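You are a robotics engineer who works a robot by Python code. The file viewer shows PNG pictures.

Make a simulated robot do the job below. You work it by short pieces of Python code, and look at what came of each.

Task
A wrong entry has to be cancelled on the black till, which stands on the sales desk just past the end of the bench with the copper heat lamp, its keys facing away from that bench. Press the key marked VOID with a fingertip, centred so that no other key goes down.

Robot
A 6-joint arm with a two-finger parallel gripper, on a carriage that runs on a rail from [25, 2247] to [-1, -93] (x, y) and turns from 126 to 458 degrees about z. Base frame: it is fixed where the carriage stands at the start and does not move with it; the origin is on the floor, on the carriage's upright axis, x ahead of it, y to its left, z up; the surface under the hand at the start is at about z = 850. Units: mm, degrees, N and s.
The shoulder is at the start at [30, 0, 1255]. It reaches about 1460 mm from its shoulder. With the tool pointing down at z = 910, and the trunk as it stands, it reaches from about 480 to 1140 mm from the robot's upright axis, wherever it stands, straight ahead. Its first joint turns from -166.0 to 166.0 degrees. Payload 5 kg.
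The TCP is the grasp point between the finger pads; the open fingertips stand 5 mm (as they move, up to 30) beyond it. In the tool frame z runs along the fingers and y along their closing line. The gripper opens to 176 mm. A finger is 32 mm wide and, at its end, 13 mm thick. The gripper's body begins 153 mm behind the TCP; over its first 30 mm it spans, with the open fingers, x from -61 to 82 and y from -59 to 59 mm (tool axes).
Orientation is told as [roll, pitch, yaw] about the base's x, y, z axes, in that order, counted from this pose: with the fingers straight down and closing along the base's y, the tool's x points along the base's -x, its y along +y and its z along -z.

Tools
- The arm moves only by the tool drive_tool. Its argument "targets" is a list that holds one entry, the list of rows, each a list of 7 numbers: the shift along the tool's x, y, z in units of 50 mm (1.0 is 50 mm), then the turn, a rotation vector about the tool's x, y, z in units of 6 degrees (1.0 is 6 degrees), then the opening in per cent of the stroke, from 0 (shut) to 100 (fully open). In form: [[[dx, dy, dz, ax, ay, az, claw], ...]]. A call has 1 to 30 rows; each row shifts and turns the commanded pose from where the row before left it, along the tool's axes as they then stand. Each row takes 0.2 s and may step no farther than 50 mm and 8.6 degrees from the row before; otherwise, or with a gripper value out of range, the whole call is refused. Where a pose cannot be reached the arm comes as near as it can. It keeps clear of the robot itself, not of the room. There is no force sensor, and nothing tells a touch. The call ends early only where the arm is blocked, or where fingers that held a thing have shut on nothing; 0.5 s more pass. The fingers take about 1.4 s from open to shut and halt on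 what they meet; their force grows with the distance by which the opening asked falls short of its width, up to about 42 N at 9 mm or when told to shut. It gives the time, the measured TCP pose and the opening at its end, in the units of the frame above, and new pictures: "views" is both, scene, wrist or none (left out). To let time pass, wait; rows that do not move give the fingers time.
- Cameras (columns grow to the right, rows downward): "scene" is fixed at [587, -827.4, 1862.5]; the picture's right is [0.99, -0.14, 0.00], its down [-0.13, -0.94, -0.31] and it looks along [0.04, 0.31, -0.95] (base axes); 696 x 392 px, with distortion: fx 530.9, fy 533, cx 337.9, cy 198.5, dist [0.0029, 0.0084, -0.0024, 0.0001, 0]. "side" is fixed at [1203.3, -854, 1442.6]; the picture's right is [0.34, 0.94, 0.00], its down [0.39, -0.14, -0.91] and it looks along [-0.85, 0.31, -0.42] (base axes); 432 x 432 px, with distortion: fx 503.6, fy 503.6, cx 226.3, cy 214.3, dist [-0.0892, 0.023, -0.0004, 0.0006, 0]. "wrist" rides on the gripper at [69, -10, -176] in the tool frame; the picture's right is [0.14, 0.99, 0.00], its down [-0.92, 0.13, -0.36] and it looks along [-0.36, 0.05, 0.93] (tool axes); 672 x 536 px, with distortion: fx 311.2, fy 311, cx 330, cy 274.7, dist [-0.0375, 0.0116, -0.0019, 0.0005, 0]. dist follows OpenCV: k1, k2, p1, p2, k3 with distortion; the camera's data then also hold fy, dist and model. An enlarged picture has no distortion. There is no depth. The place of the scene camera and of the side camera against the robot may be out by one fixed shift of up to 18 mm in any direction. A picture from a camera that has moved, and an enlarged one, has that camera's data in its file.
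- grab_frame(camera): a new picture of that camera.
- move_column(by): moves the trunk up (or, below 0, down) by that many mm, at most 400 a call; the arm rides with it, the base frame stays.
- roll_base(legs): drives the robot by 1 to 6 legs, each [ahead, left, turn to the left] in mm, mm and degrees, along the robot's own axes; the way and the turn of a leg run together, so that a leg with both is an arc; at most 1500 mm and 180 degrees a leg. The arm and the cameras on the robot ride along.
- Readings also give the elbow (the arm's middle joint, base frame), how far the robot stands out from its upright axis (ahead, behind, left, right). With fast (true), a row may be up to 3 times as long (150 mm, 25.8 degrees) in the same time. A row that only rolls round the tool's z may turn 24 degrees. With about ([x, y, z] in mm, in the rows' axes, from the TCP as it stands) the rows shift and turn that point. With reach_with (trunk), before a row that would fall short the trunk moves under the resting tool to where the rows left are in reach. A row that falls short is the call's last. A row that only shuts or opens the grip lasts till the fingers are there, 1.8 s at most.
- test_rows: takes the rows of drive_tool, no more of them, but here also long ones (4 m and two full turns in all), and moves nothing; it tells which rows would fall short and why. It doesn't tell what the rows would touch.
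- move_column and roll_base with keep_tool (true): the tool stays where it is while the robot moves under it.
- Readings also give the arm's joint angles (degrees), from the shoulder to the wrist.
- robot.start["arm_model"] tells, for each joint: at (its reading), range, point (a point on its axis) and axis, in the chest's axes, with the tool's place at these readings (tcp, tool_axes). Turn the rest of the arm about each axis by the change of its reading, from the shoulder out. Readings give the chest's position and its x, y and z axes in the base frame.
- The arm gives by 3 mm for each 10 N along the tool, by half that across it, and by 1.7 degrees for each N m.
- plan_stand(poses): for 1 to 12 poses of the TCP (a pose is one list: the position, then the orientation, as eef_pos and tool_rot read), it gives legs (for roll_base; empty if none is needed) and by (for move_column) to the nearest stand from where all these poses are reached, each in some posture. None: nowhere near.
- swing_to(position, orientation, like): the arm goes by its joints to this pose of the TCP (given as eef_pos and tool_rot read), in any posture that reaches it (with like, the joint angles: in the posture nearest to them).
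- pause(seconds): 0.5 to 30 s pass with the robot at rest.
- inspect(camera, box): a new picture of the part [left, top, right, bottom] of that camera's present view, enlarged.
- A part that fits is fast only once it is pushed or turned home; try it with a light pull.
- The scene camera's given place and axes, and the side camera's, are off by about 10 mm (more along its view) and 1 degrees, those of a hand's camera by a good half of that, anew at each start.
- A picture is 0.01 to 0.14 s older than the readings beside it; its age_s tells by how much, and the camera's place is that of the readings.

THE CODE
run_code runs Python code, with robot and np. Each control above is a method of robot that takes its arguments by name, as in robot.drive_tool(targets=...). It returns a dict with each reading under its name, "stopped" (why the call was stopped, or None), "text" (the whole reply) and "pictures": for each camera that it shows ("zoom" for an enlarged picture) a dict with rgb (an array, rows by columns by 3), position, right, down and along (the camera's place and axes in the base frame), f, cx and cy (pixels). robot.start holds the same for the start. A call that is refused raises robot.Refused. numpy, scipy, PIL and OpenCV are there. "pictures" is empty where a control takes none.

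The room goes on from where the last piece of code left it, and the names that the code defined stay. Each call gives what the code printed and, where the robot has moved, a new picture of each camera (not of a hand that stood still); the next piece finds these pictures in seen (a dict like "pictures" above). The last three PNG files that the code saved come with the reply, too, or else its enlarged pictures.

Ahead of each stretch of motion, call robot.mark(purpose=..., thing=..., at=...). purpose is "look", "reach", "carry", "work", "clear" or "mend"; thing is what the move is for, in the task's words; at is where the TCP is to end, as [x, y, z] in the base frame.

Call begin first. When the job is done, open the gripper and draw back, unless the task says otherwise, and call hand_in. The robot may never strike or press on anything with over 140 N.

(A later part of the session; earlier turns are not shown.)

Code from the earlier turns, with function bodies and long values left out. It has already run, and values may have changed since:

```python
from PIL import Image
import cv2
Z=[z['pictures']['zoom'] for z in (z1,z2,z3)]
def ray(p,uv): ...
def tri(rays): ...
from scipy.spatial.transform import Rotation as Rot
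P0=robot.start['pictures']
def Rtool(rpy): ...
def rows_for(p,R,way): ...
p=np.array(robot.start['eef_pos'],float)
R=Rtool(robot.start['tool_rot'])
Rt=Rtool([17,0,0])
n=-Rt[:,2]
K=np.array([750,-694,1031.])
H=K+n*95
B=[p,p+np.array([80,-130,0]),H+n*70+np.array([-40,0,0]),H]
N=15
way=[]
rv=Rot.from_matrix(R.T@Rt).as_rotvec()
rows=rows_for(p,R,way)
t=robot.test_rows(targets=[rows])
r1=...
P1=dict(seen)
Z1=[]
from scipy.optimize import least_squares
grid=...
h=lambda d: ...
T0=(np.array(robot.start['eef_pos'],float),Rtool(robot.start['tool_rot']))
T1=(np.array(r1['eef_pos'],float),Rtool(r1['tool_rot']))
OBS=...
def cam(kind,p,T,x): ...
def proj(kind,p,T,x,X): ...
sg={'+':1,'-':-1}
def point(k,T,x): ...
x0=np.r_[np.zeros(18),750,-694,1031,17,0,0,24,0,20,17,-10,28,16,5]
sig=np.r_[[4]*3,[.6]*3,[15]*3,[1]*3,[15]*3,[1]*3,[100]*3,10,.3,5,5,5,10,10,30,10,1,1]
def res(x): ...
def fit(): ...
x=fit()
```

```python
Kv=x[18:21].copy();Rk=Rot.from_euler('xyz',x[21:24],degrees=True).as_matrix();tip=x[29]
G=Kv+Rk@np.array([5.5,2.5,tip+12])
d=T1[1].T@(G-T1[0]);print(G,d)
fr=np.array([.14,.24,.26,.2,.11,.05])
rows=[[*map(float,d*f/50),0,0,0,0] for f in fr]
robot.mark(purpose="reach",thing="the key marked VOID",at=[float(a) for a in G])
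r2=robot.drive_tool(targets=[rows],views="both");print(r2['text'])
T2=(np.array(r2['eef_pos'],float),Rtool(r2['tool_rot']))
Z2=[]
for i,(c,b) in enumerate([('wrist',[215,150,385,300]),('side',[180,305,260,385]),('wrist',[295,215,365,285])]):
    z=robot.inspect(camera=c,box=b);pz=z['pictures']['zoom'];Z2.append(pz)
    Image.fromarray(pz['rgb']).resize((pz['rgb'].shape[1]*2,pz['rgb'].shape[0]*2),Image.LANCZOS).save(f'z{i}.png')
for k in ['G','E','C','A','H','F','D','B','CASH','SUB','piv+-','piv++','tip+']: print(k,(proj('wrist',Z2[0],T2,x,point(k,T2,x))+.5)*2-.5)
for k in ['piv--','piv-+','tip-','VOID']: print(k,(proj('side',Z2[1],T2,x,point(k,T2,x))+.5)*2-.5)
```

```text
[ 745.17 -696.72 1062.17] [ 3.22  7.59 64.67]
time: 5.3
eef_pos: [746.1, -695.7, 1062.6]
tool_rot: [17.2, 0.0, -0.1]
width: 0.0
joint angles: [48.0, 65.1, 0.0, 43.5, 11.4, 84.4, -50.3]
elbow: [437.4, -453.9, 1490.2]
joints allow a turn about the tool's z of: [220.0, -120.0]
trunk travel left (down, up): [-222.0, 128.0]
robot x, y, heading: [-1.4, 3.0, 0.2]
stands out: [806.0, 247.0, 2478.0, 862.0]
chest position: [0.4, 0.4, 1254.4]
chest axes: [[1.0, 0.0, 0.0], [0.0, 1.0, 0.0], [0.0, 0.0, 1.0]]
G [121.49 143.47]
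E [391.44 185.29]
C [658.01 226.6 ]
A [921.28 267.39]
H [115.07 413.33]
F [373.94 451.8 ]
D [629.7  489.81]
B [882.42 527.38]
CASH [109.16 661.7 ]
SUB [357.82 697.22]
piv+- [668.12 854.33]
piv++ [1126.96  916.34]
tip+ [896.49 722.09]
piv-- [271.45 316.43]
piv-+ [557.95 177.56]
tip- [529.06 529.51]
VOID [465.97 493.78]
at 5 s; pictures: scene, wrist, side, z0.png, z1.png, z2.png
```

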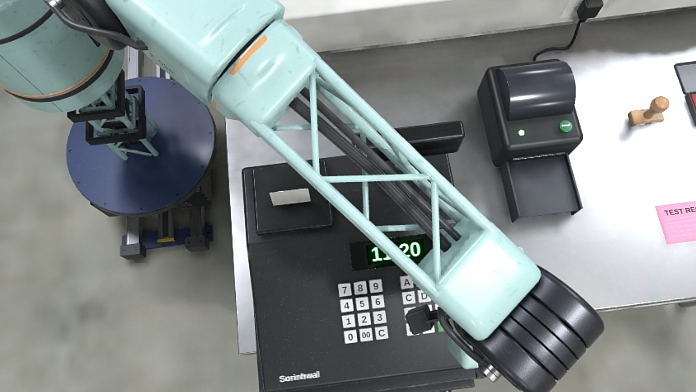

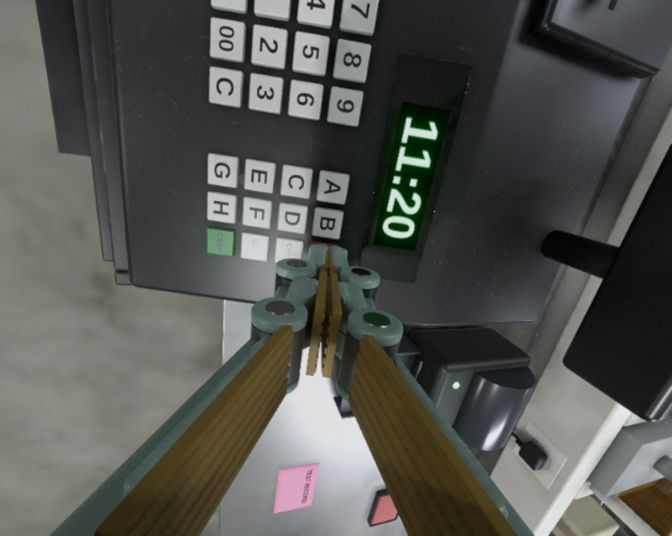

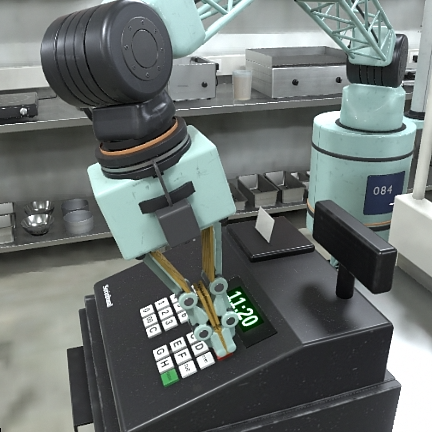

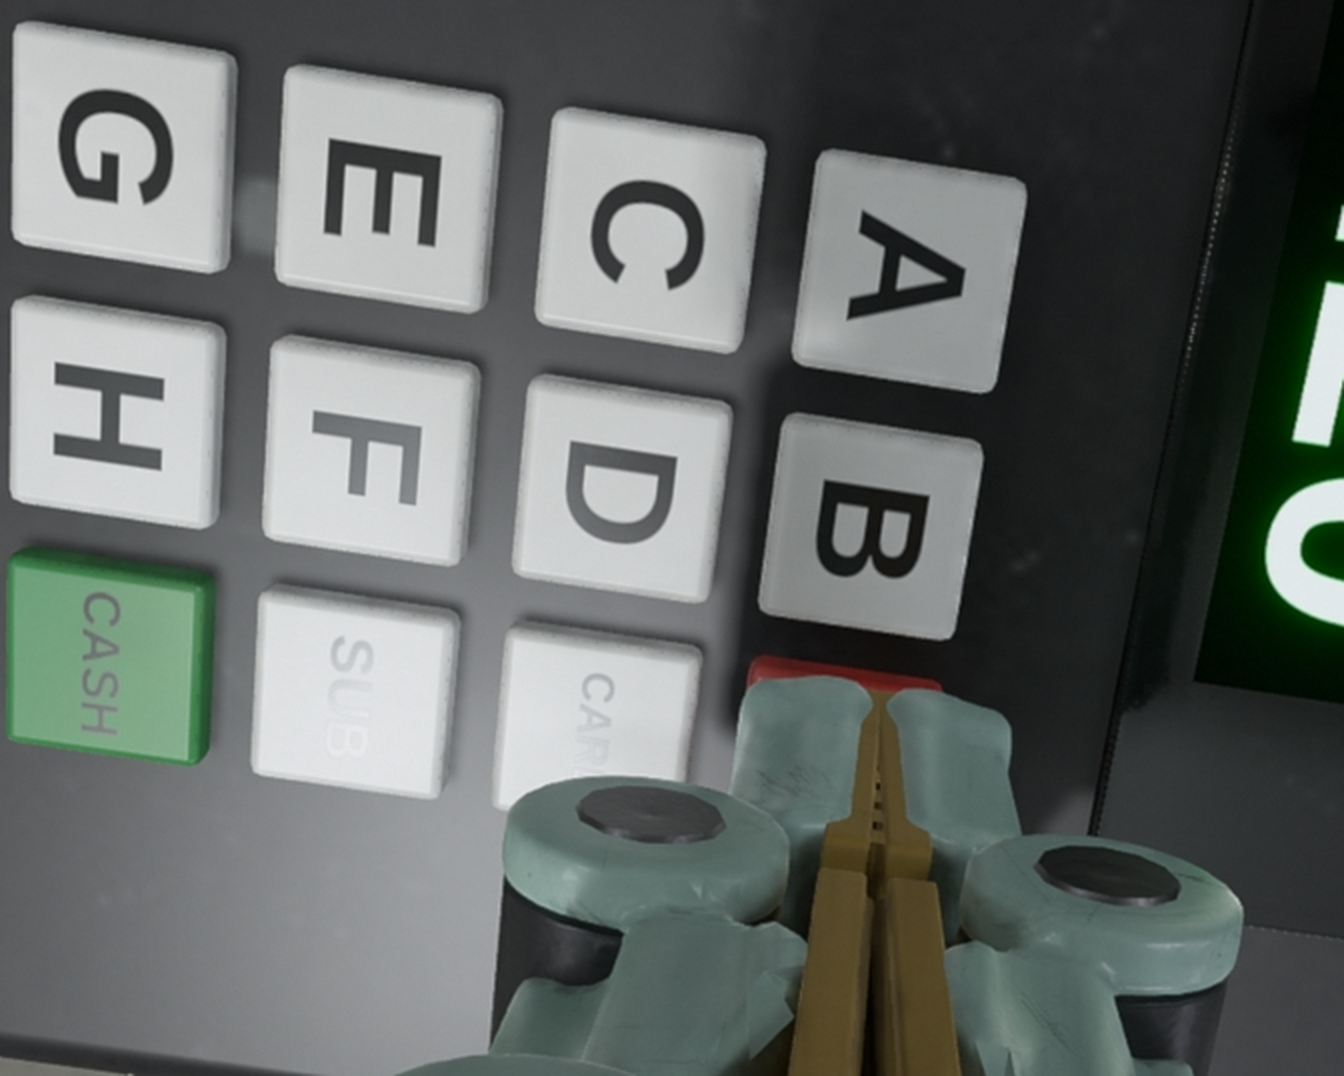

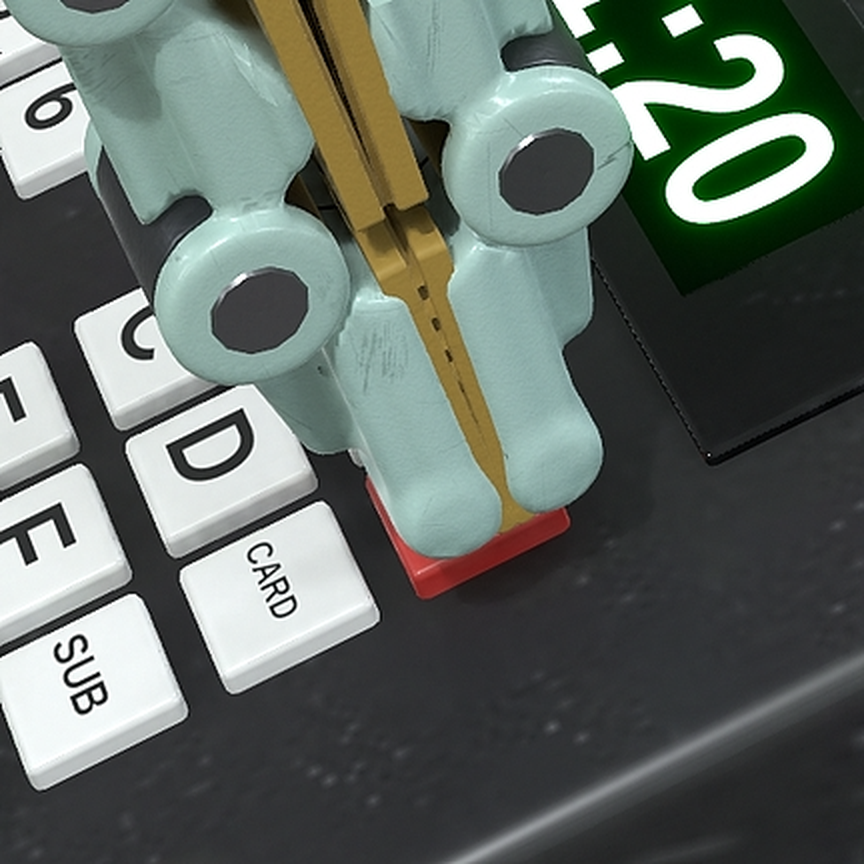

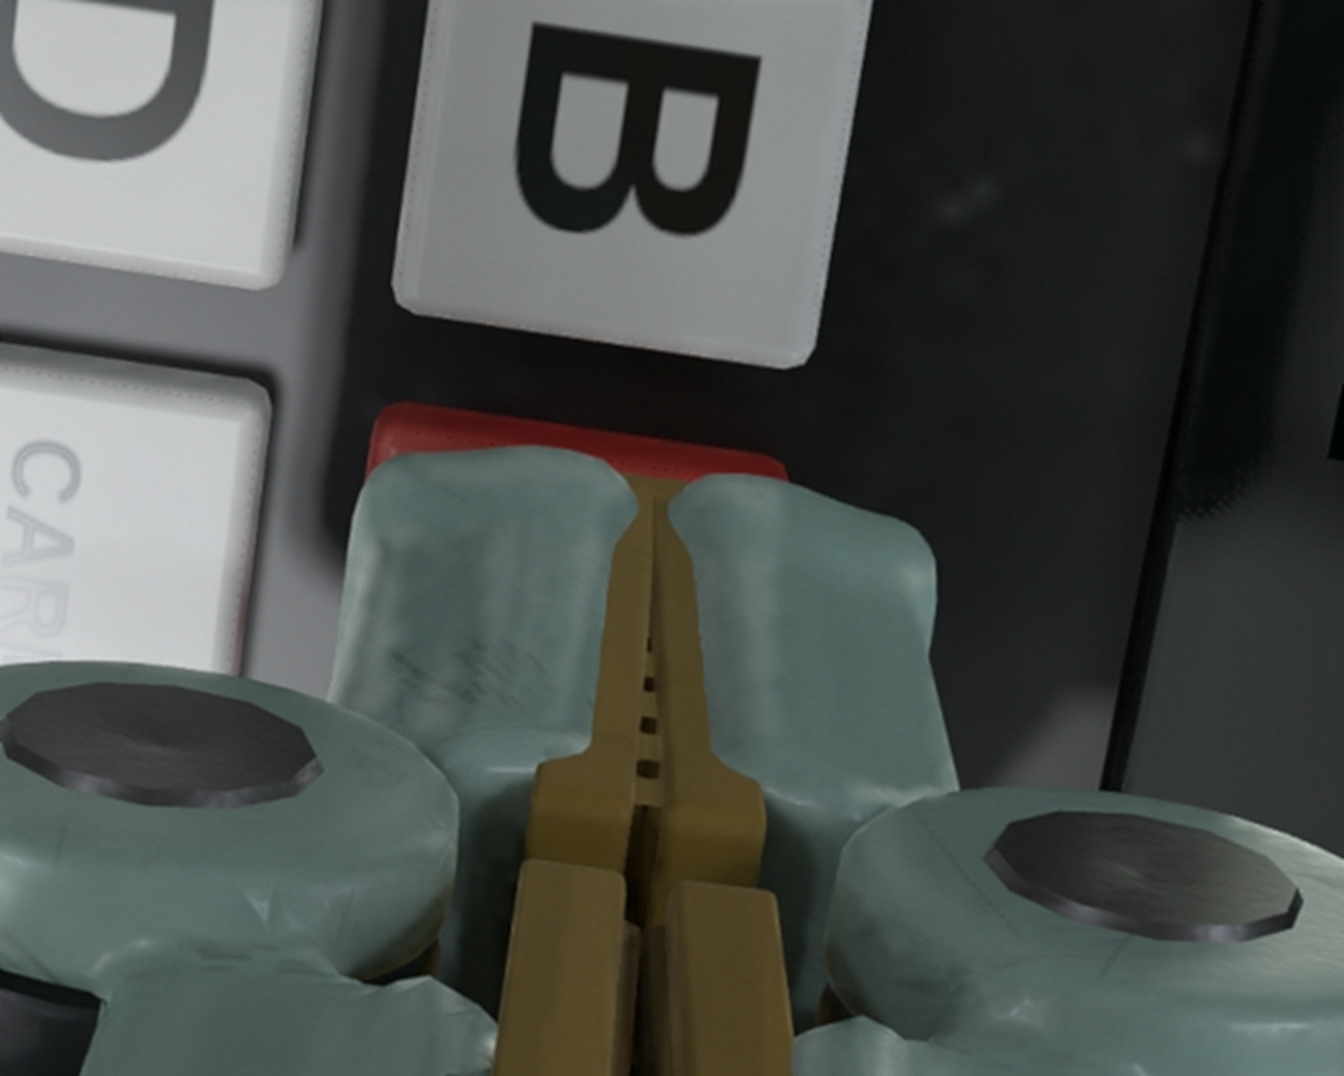

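```python
for T,pp in ((T0,Z[2]),(T1,Z1[0]),(T2,Z2[0])):
    C=np.array([pp['right'],pp['down'],pp['along']]).T
    print(T[1].T@(pp['position']-T[0]),np.round(T[1].T@C,4).T.ravel().tolist(),pp['position'])
OBS+= [('wrist',Z2[0],T2,h({'G':(119,146),'E':(386,188),'C':(649,231),'A':(909,272),'H':(109,416),'F':(366,455),'D':(620,493),'B':(871,530),'CASH':(102,663),'SUB':(348,698),'piv+-':(652,812),'piv++':(1108,873),'tip+':(881,691)}),.7),
('side',Z2[1],T2,h({'piv--':(260,310),'piv-+':(546,171),'tip-':(516,528)}),1.)]
Ts=[T0,T1,T2]
def ti(T): return [i for i,t in enumerate(Ts) if t is T][0]
Cs=[T[1].T@np.array([pp['right'],pp['down'],pp['along']]).T for T,pp in ((T0,Z[2]),(T1,Z1[0]),(T2,Z2[0]))]
Cw=Rot.from_matrix(Cs).mean().as_matrix();ow=np.array([69,-10,-176.])
def Tt(T,x):
    e=x[32+6*ti(T):38+6*ti(T)]
    return T[0]+e[:3],T[1]@Rot.from_rotvec(np.radians(e[3:])).as_matrix()
def cam(kind,p,T,x):
    i={'wrist':0,'scene':6,'side':12}[kind]
    if kind=='wrist':
        t,Rr=Tt(T,x);C=Rr@Cw;o=t+Rr@ow
    else:
        C=np.array([p['right'],p['down'],p['along']]).T;o=np.array(p['position'])
    return o+C@x[i:i+3],C@Rot.from_rotvec(np.radians(x[i+3:i+6])).as_matrix()
point_old=point
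def point(k,T,x): return point_old(k,Tt(T,x),x)
x0=np.r_[x0,np.zeros(18)];sig=np.r_[sig,([1]*3+[.15]*3)*3]
x=fit()
Rk=Rot.from_euler('xyz',x[21:24],degrees=True).as_matrix()
for k in ('tip+','tip-'): print(k,Rk.T@(point(k,T2,x)-x[18:21]))
print('tcp',Rk.T@(Tt(T2,x)[0]-x[18:21]),'axis',Rk.T@Tt(T2,x)[1][:,2])
```

```text
[  70.4   -11.31 -176.18] [0.1396, 0.9902, -0.001, -0.9224, 0.1297, -0.3638, -0.3601, 0.0517, 0.9315] [ 379.3 -480.8 1456.7]
[  68.    -10.73 -175.73] [0.1391, 0.9903, -0.002, -0.9236, 0.129, -0.3609, -0.357, 0.0519, 0.9327] [ 679.7 -784.3 1286.6]
[  70.59  -11.8  -173.66] [0.1371, 0.9906, 0.0014, -0.9231, 0.1283, -0.3626, -0.3593, 0.0484, 0.9319] [ 675.4 -758.2 1225. ]
cost 33.57971894065243
cams [  3.13  -3.47   4.09   0.17   0.03  -0.25  -9.7  -16.14  30.36  -0.04  -0.71   0.05   7.45   0.17  10.76  -0.54  -0.64  -0.29]
key [ 740.7  -687.69 1025.1    17.22   -0.05   -0.57   23.97    0.05] [1.33 0.8  1.63 0.24 0.21 0.17 0.11 0.11]
finger [ 16.97  16.82 -18.88  26.73  15.51   4.65   0.11   0.1    0.16  -0.03  -0.01  -0.01   1.15   0.1    0.5   -0.    -0.05   0.03  -1.4   -0.33  -0.65  -0.
   0.03  -0.02] [0.5  0.14 1.62 1.56 0.33 1.06 0.94 0.91 0.97 0.13 0.13 0.12 1.22 0.72 0.86 0.12 0.14 0.11 1.26 0.71 0.88 0.13 0.15 0.11]
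scene {'A': [-0.1, 0.0], 'B': [0.0, 0.5], 'VOID': [0.0, -0.1], 'C': [0.3, -0.5], 'D': [-0.6, -0.1], 'CARD': [-0.6, -0.7], 'E': [-0.3, 0.1], 'F': [-0.1, 0.4], 'SUB': [-0.1, -0.2], 'G': [0.1, 0.7], 'H': [0.3, -0.0], 'CASH': [0.3, 0.3], '9': [-0.4, 0.1], '8': [0.2, -0.3], '5': [0.6, -0.6], '6': [-0.0, -0.3], '2': [-0.1, 0.1], '3': [0.3, 0.4], '00': [0.3, -0.1], 'c': [-0.3, 0.1]}
side {'A': [-0.4, -0.5], 'B': [-0.6, 1.5], 'VOID': [0.8, 1.6], 'CARD': [-0.7, -2.6], 'G': [-0.8, -0.7], 'CASH': [0.6, -0.7], 'SUB': [-0.1, -0.4], 'H': [0.3, -0.5], 'E': [-0.2, 0.7], 'F': [0.2, 0.4], 'C': [-0.4, 0.4], 'D': [0.2, 0.7]}
wrist {'A': [0.0, 3.3], 'B': [0.3, 2.3], 'VOID': [0.5, -1.1], 'CARD': [-0.3, -0.8], 'G': [0.3, -0.1], 'CASH': [0.3, -1.5], 'SUB': [-0.7, -0.9], 'H': [0.9, -0.2], 'E': [-0.6, 0.8], 'F': [-0.1, 1.1], 'C': [-1.0, 1.3], 'D': [0.4, 0.9], '9': [0.2, -1.1], '6': [-0.2, -3.3]}
wrist {'G': [-1.2, 0.2], 'E': [-0.9, -0.1], 'C': [0.1, -0.0], 'A': [0.6, -0.1], 'H': [-0.7, -0.1], 'F': [-0.6, 0.1], 'D': [0.2, 0.2], 'B': [0.6, 0.2], 'CASH': [0.7, -0.4], 'SUB': [-0.2, -0.1], 'CARD': [0.1, 0.2], 'VOID': [0.5, -0.2], 'piv+-': [0.3, -0.4], 'piv++': [0.3, -0.4], 'tip+': [-0.2, -0.4]}
wrist {'0': [-0.1, 0.8], '1': [0.2, 0.3], '4': [0.1, 0.1], '7': [0.8, 0.1], '00': [0.1, 0.4], '2': [-0.2, -0.2], '5': [-0.2, 0.5], '8': [-0.0, -0.0], 'c': [-0.5, -0.6], '3': [-0.6, -0.6], '6': [0.2, -0.4], '9': [0.8, -0.3]}
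side {'piv--': [0.0, -0.1], 'piv-+': [-0.2, -0.6], 'tip-': [0.0, 0.5]}
wrist {'open+-': [0.1, -0.2], 'open--': [-0.3, 0.4], 'open++': [-0.4, 0.1], 'open-+': [-0.1, -0.6]}
wrist {'G': [-1.4, 0.6], 'E': [-0.9, 0.8], 'C': [-0.1, 0.2], 'A': [0.5, 0.3], 'H': [0.1, -0.5], 'F': [0.1, -0.5], 'D': [0.1, -0.3], 'B': [0.0, 0.2], 'CASH': [0.3, -0.6], 'SUB': [0.8, -0.2], 'piv+-': [-0.2, 0.2], 'piv++': [-0.2, 0.7], 'tip+': [-0.2, 0.2]}
side {'piv--': [-0.1, 0.4], 'piv-+': [-0.1, 0.6], 'tip-': [0.9, -1.5]}
tip+ [-11.5    2.85  10.98]
tip- [19.53  3.09 10.86]
tcp [ 4.12  2.98 37.65] axis [-0. -0. -1.]
at 5 s; pictures: none, as the robot has not moved
```

```python
steps=[(-0.9,0,4),(-0.4,0,4),(0,0,3.5),(0,0,2.8),(0,0,1.7)]
rows=[[a/50,b/50,c/50,0,0,0,0] for a,b,c in steps]
E=T2[0]+T2[1]@np.sum(steps,0)
robot.mark(purpose="work",thing="the key marked VOID",at=[float(a) for a in E])
r3=robot.drive_tool(targets=[rows],views="both");print(r3['text'])
Z3=[]
for i,(c,b) in enumerate([('wrist',[260,100,460,300]),('side',[180,305,260,385]),('wrist',[295,215,365,285])]):
    z=robot.inspect(camera=c,box=b);pz=z['pictures']['zoom'];Z3.append(pz)
    Image.fromarray(pz['rgb']).resize((pz['rgb'].shape[1]*2,pz['rgb'].shape[0]*2),Image.LANCZOS).save(f'z{i}.png')
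```

```text
time: 6.5
eef_pos: [745.6, -693.6, 1051.2]
tool_rot: [17.0, -0.1, -0.1]
width: 0.0
joint angles: [47.8, 65.3, 0.0, 44.4, 11.5, 83.1, -50.3]
elbow: [441.6, -454.0, 1483.9]
joints allow a turn about the tool's z of: [220.0, -120.0]
trunk travel left (down, up): [-222.0, 128.0]
robot x, y, heading: [-1.4, 3.0, 0.2]
stands out: [808.0, 247.0, 2478.0, 859.0]
chest position: [0.1, 0.5, 1254.5]
chest axes: [[1.0, -0.0002, 0.0002], [0.0002, 1.0, -0.0002], [-0.0002, 0.0002, 1.0]]
at 7 s; pictures: scene, wrist, side, z0.png, z1.png, z2.png
```

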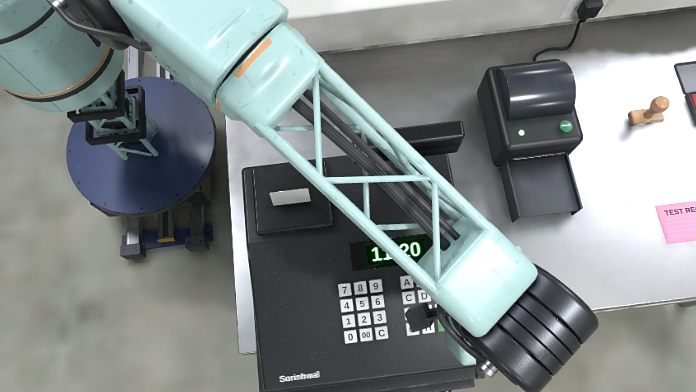

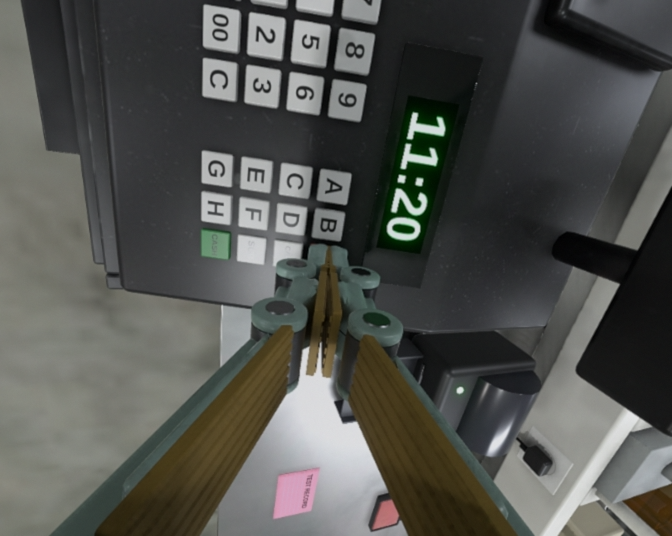

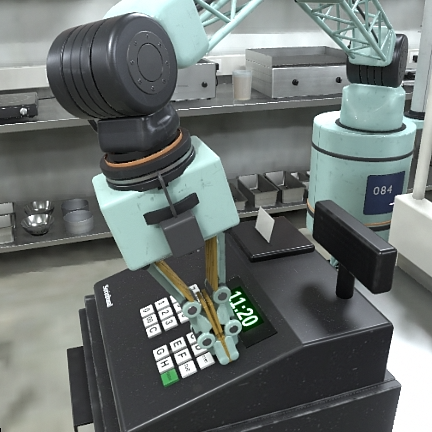

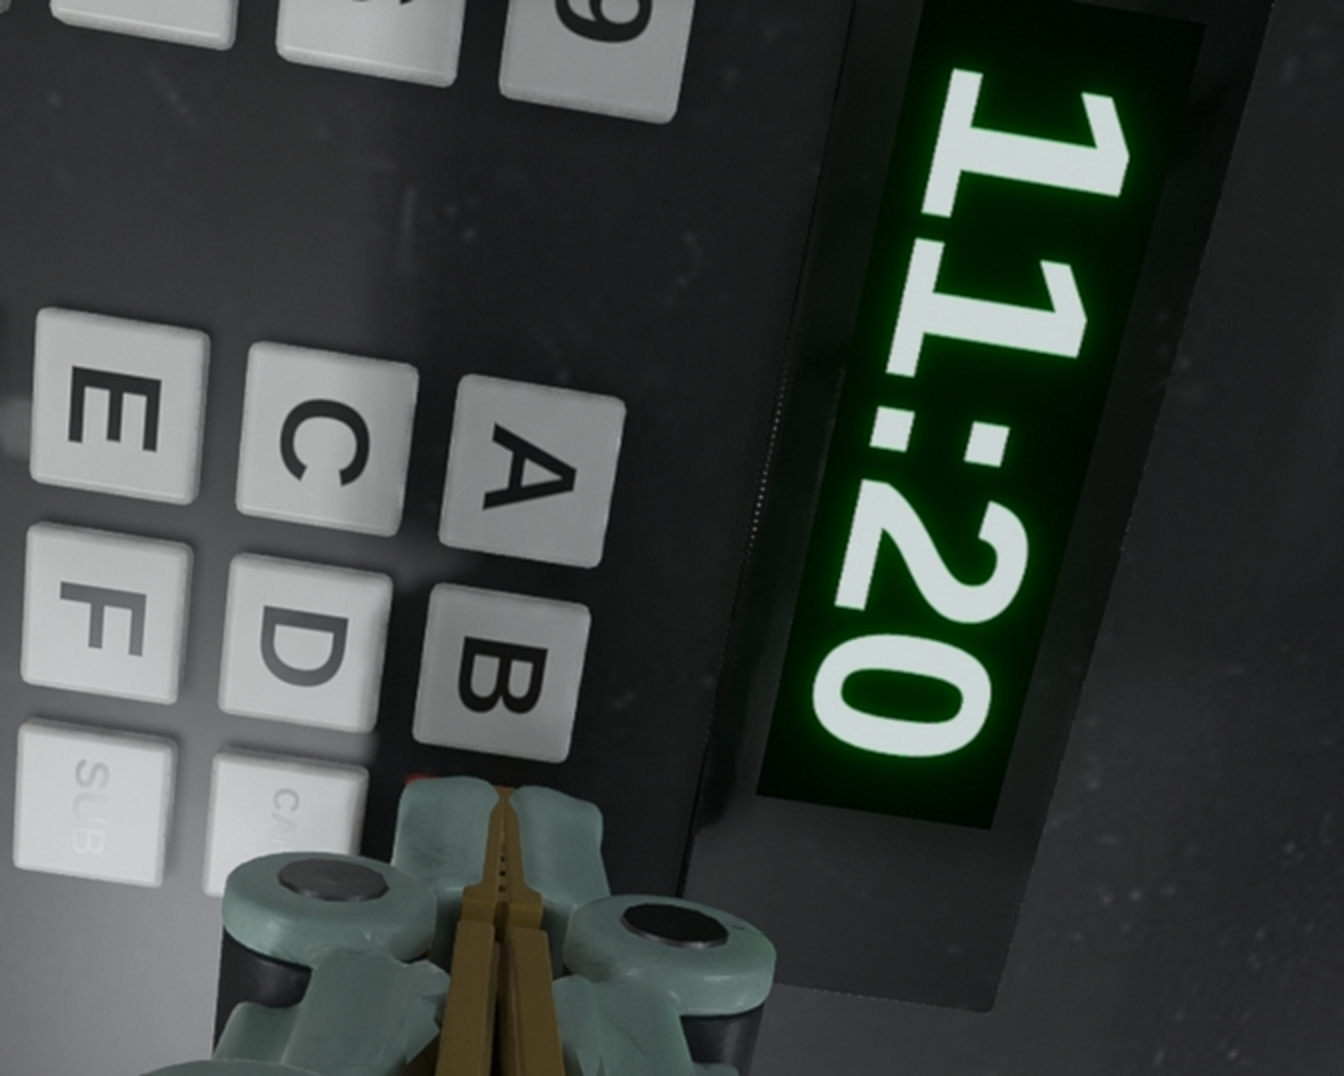

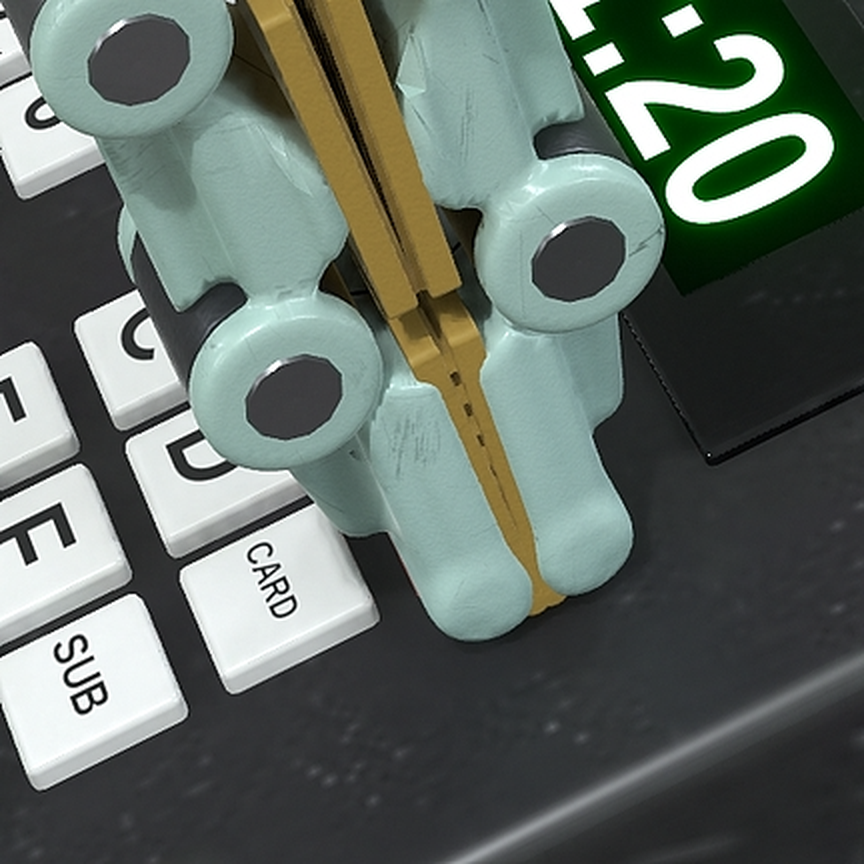

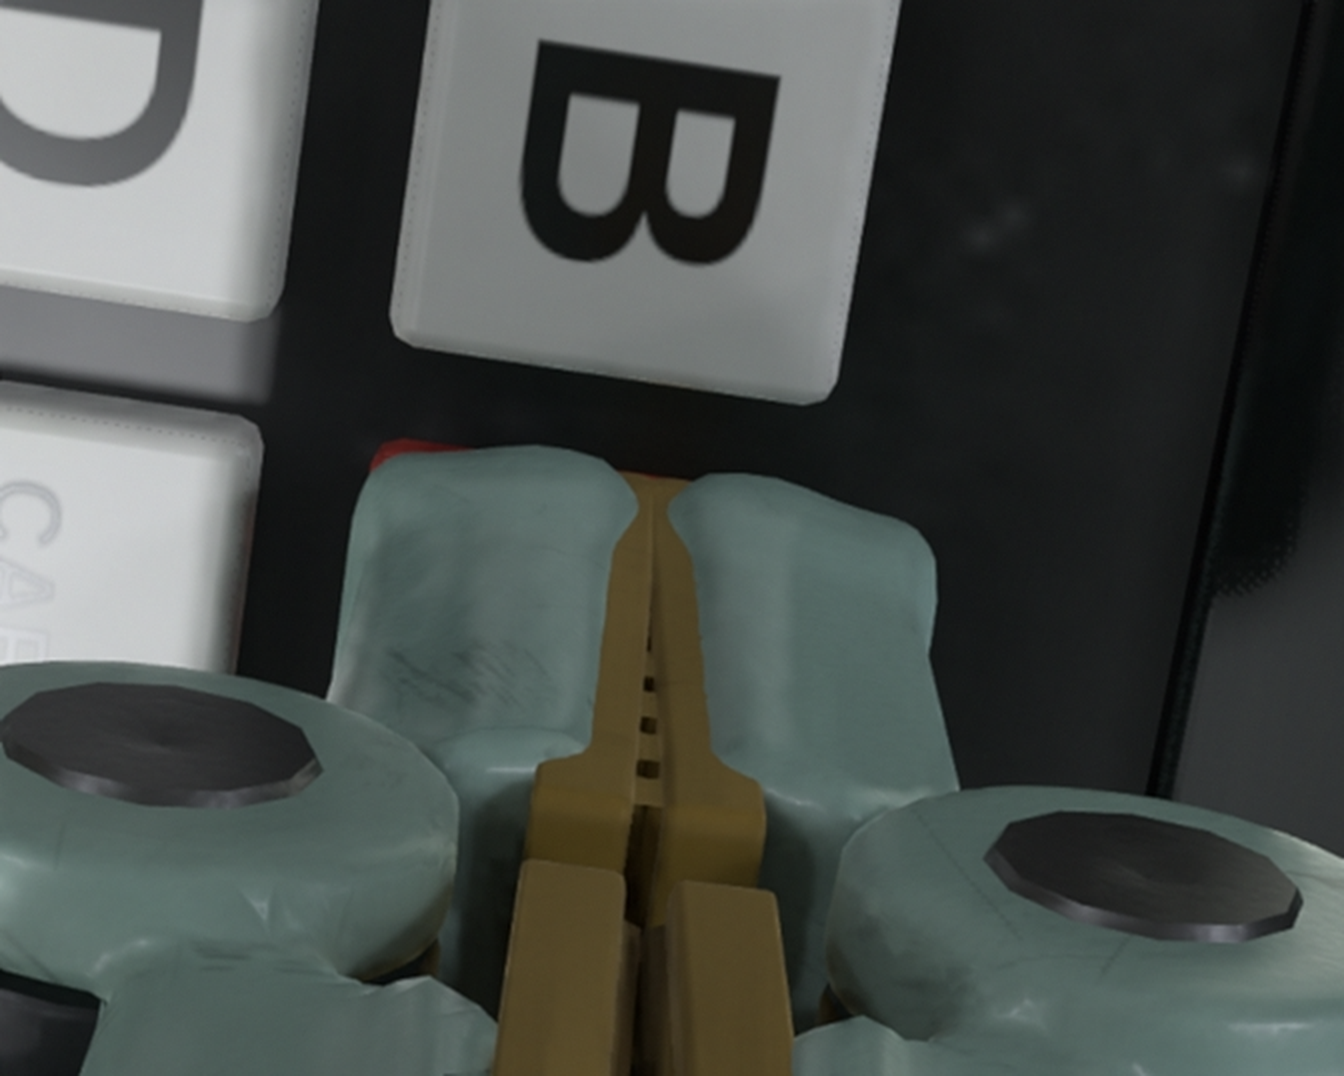

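```python
T3=(np.array(r3['eef_pos'],float),Rtool(r3['tool_rot']));Ts.append(T3)
OBS+=[('wrist',Z3[0],T3,h({'E':(117,409),'C':(326,442),'A':(533,473),'F':(103,618),'D':(304,647),'B':(503,676),'SUB':(91,808),'piv+-':(333,879),'piv++':(676,924),'tip+':(506,788)}),.7),
('side',Z3[1],T3,h({'piv--':(293,397),'piv-+':(579,259),'tip-':(548,612)}),1.)]
x0=np.r_[x0,np.zeros(6)];sig=np.r_[sig,[1]*3+[.15]*3]
import io,contextlib
with contextlib.redirect_stdout(io.StringIO()): x=fit()
Rk=Rot.from_euler('xyz',x[21:24],degrees=True).as_matrix()
print(x[18:32])
for T in (T2,T3):
    for k in ('tip+','tip-'): print(k,Rk.T@(point(k,T,x)-x[18:21]))
for i,(c,b) in enumerate([('side',[200,340,240,380]),('wrist',[298,228,338,262]),('scene',[340,225,460,300])]):
    z=robot.inspect(camera=c,box=b);pz=z['pictures']['zoom']
    Image.fromarray(pz['rgb']).resize((pz['rgb'].shape[1]*2,pz['rgb'].shape[0]*2),Image.LANCZOS).save(f'z{i}.png')
a=Image.fromarray(np.hstack([Z2[1]['rgb'][220:330,150:260],Z3[1]['rgb'][220:330,150:260]])).resize((1320,660),Image.LANCZOS);a.save('z1.png')
```

```text
[ 740.29 -687.97 1025.54   17.17   -0.05   -0.59   23.94    0.04   17.01   16.84  -18.87   26.85   15.52    4.68]
tip+ [-11.41   2.87  10.73]
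tip- [19.62  3.14 10.61]
tip+ [-10.03   2.39  -1.17]
tip- [21.01  2.62 -1.21]
at 7 s; pictures: z0.png, z2.png, z1.png
```

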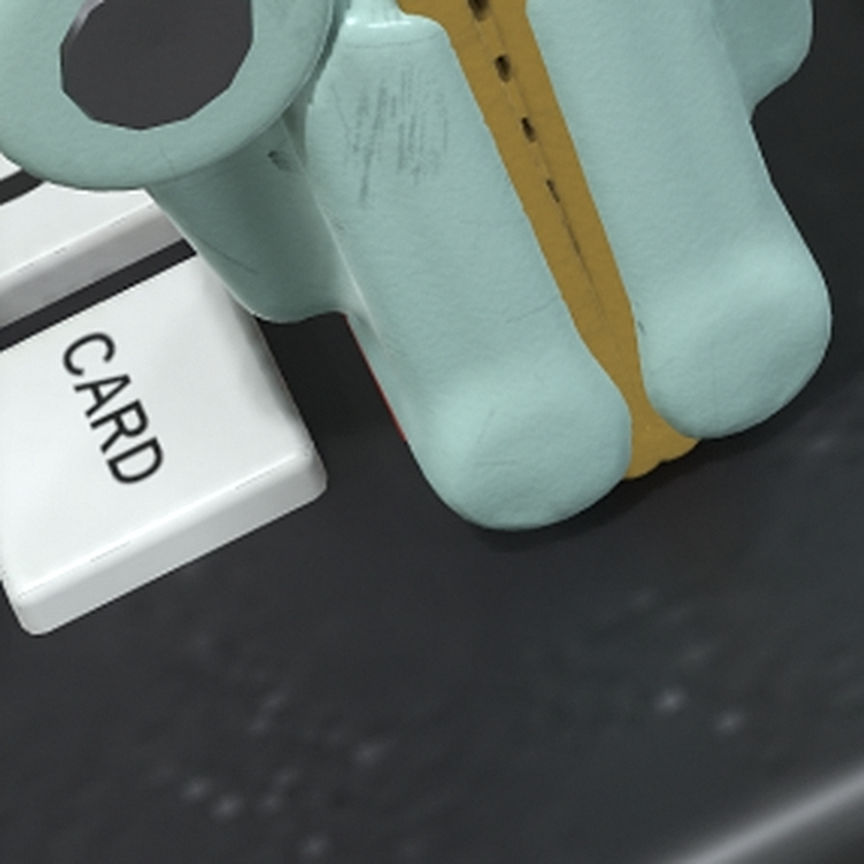

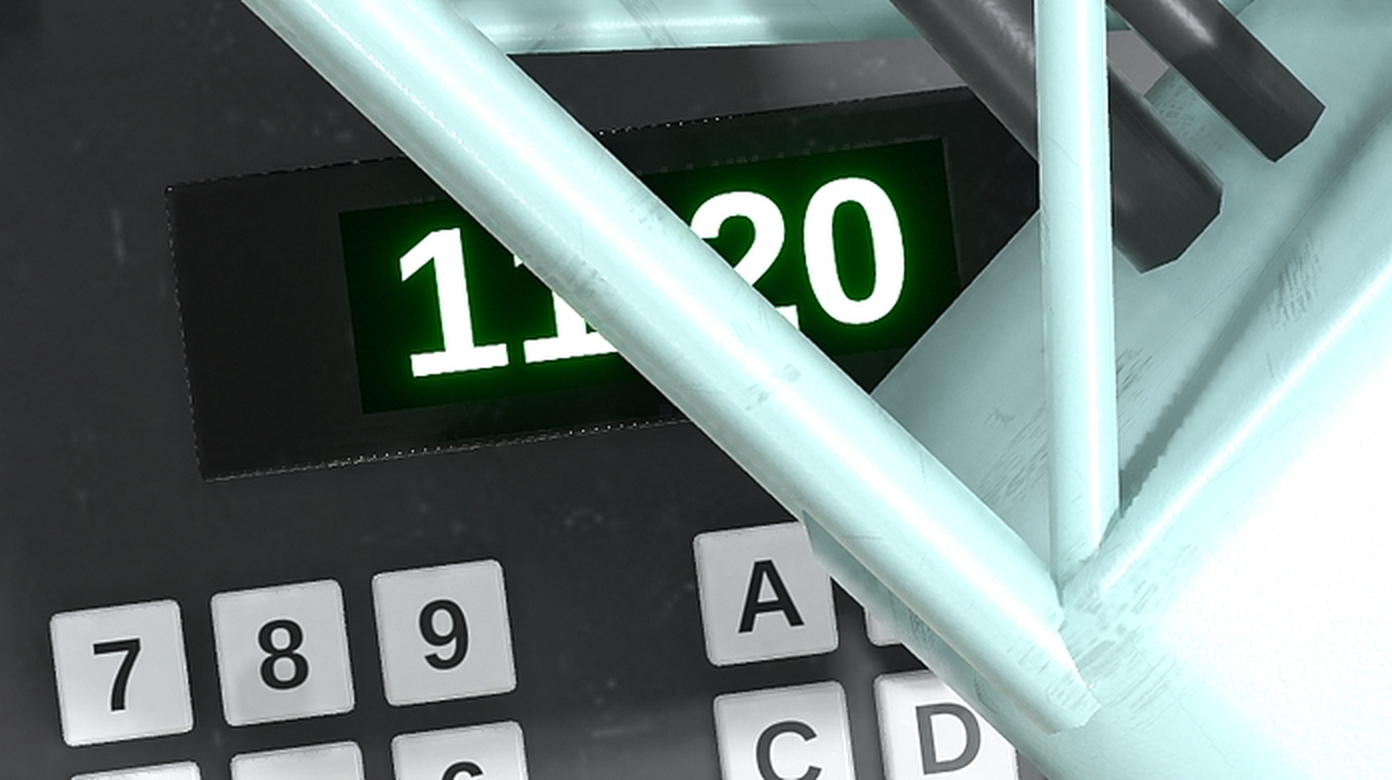

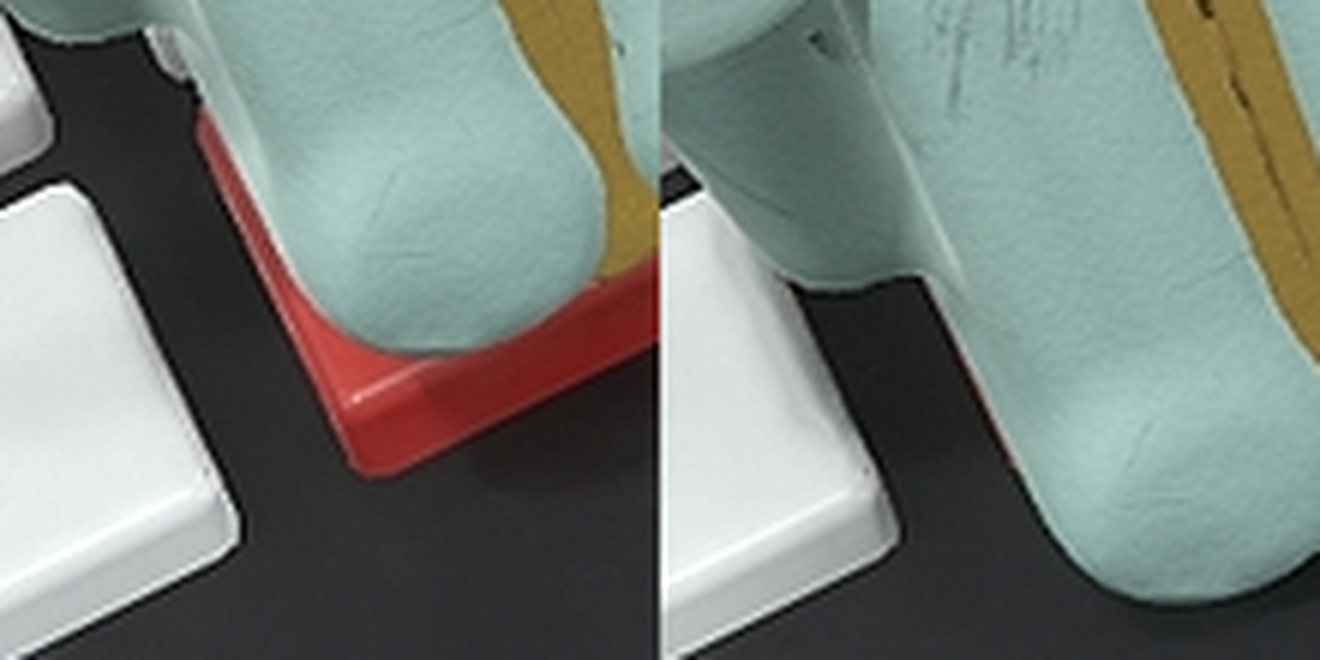

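```python
def crop(pz,b,s=10):
    a=pz['rgb'][b[1]:b[3],b[0]:b[2]].astype(float)
    a=np.clip(a*1.8,0,255).astype(np.uint8)
    return np.array(Image.fromarray(a).resize((a.shape[1]*s,a.shape[0]*s),Image.BICUBIC))
Image.fromarray(np.vstack([crop(Z2[2],[170,190,300,240]),crop(Z3[2],[170,208,300,258])])).save('z0.png')
# project key-edge lines at several depths in the side view
for dz in (0,-1,-2,-3,-4):
    pts=[x[18:21]+Rk@np.array([a,-10.2,dz]) for a in (-10,0,10)]
    print(dz,[np.round(proj('side',Z3[1],T3,x,q),1).tolist() for q in pts])
for nm,pz in (('before',Z2[1]),('after',Z3[1])):
    a=pz['rgb'].astype(float);red=a[...,0]-a[...,1]
    out=[]
    for v in range(262,300,3):
        row=red[v,180:215];i=np.argmax(row>18)
        out.append((v,round(180+i-1+(18-row[i-1])/(row[i]-row[i-1]+1e-9),1)) if row.max()>18 else (v,None))
    print(nm,out)
```

```text
0 [[178.6, 237.9], [191.6, 265.6], [205.0, 294.0]]
-1 [[179.9, 240.9], [192.9, 268.6], [206.3, 297.0]]
-2 [[181.2, 243.9], [194.2, 271.6], [207.6, 300.1]]
-3 [[182.4, 246.8], [195.4, 274.6], [208.8, 303.1]]
-4 [[183.7, 249.8], [196.7, 277.5], [210.1, 306.1]]
before [(262, np.float64(190.6)), (265, np.float64(192.1)), (268, np.float64(193.4)), (271, np.float64(194.9)), (274, np.float64(196.3)), (277, np.float64(197.6)), (280, np.float64(199.0)), (283, np.float64(200.4)), (286, np.float64(201.8)), (289, np.float64(203.3)), (292, np.float64(204.8)), (295, np.float64(206.2)), (298, np.float64(207.9))]
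after [(262, None), (265, None), (268, None), (271, None), (274, None), (277, None), (280, None), (283, None), (286, None), (289, None), (292, None), (295, None), (298, None)]
at 7 s; pictures: z0.png
```

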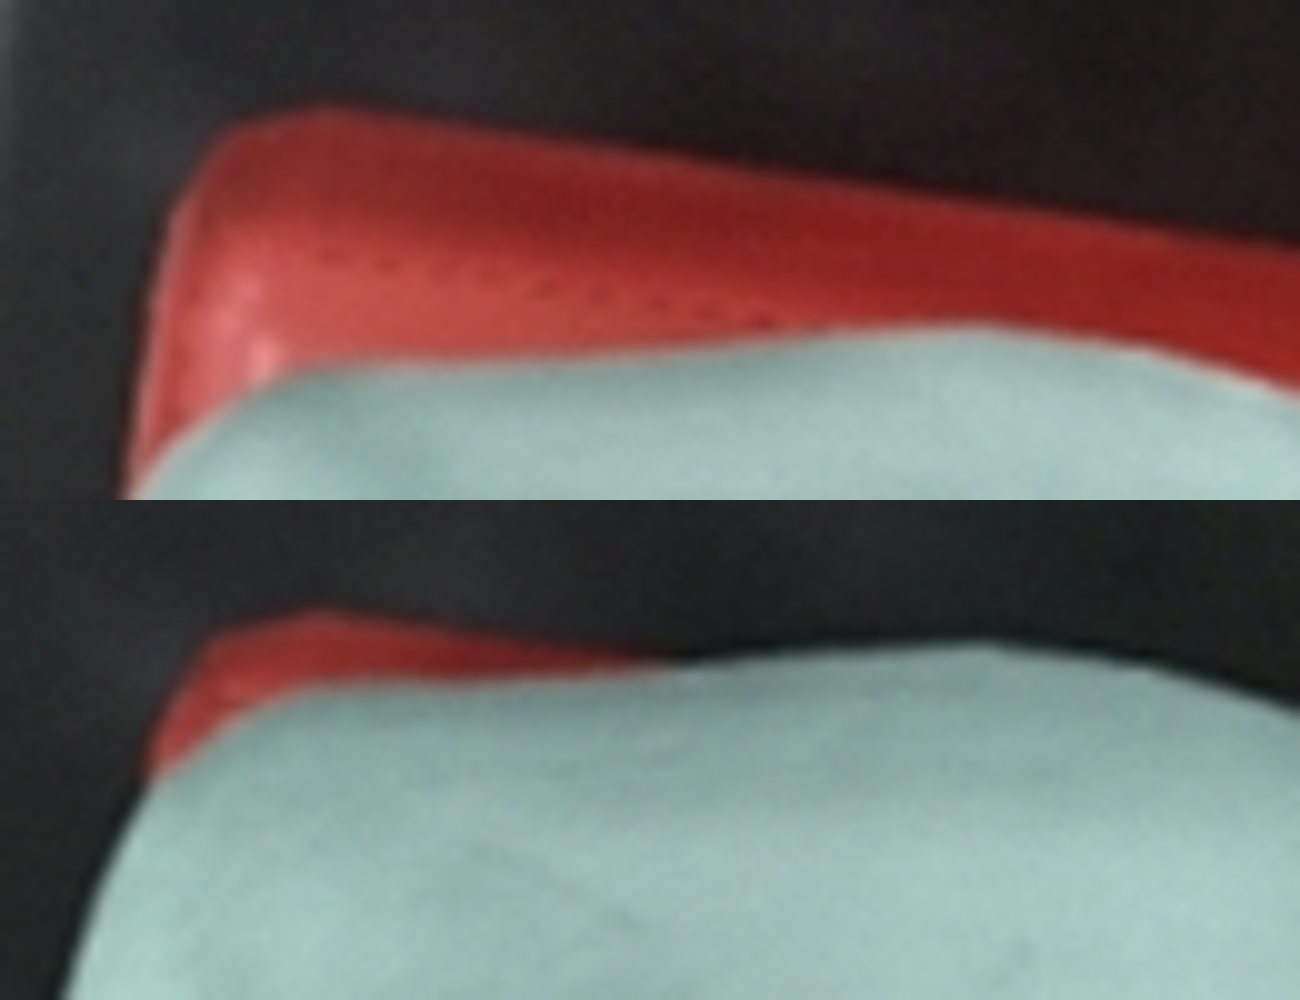

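```python
robot.mark(purpose="work",thing="the key marked VOID",at=[float(a) for a in E+T2[1][:,2]*2.5])
r4=robot.drive_tool(targets=[[[0,0,2.5/50,0,0,0,0]]],views="none");print(r4['text'])
Z4=[]
for i,(c,b) in enumerate([('wrist',[260,100,460,300]),('side',[180,305,260,385]),('wrist',[295,215,365,285])]):
    z=robot.inspect(camera=c,box=b);pz=z['pictures']['zoom'];Z4.append(pz)
    Image.fromarray(pz['rgb']).resize((pz['rgb'].shape[1]*2,pz['rgb'].shape[0]*2),Image.LANCZOS).save(f'z{i}.png')
def shift(a,b,box):
    g=lambda p:cv2.resize(cv2.cvtColor(p['rgb'],cv2.COLOR_RGB2GRAY),None,fx=5,fy=5,interpolation=cv2.INTER_CUBIC)
    l,t,r,bb=[5*v for v in box]
    m=cv2.matchTemplate(g(b),g(a)[t:bb,l:r],cv2.TM_CCOEFF_NORMED);_,s,_,loc=cv2.minMaxLoc(m)
    return (loc[0]-l)/5,(loc[1]-t)/5,round(s,3)
print('pivot',shift(Z3[1],Z4[1],[115,170,180,228]),'tip',shift(Z3[1],Z4[1],[215,270,320,325]),'CARD',shift(Z2[1],Z4[1],[115,268,155,315]))
```

```text
time: 6.9
eef_pos: [745.6, -693.6, 1051.1]
tool_rot: [17.0, -0.1, -0.1]
width: 0.0
joint angles: [47.8, 65.3, 0.0, 44.4, 11.5, 83.1, -50.3]
elbow: [441.6, -454.0, 1483.9]
joints allow a turn about the tool's z of: [220.0, -120.0]
trunk travel left (down, up): [-222.0, 128.0]
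robot x, y, heading: [-1.4, 3.0, 0.2]
stands out: [808.0, 247.0, 2478.0, 859.0]
chest position: [0.0, 0.6, 1254.5]
chest axes: [[1.0, -0.0002, 0.0004], [0.0002, 1.0, -0.0002], [-0.0004, 0.0002, 1.0]]
pivot (0.2, 0.4, 0.996) tip (0.2, 0.2, 0.999) CARD (0.0, 0.0, 0.999)
at 7 s; pictures: scene, wrist, side, z0.png, z1.png, z2.png
```

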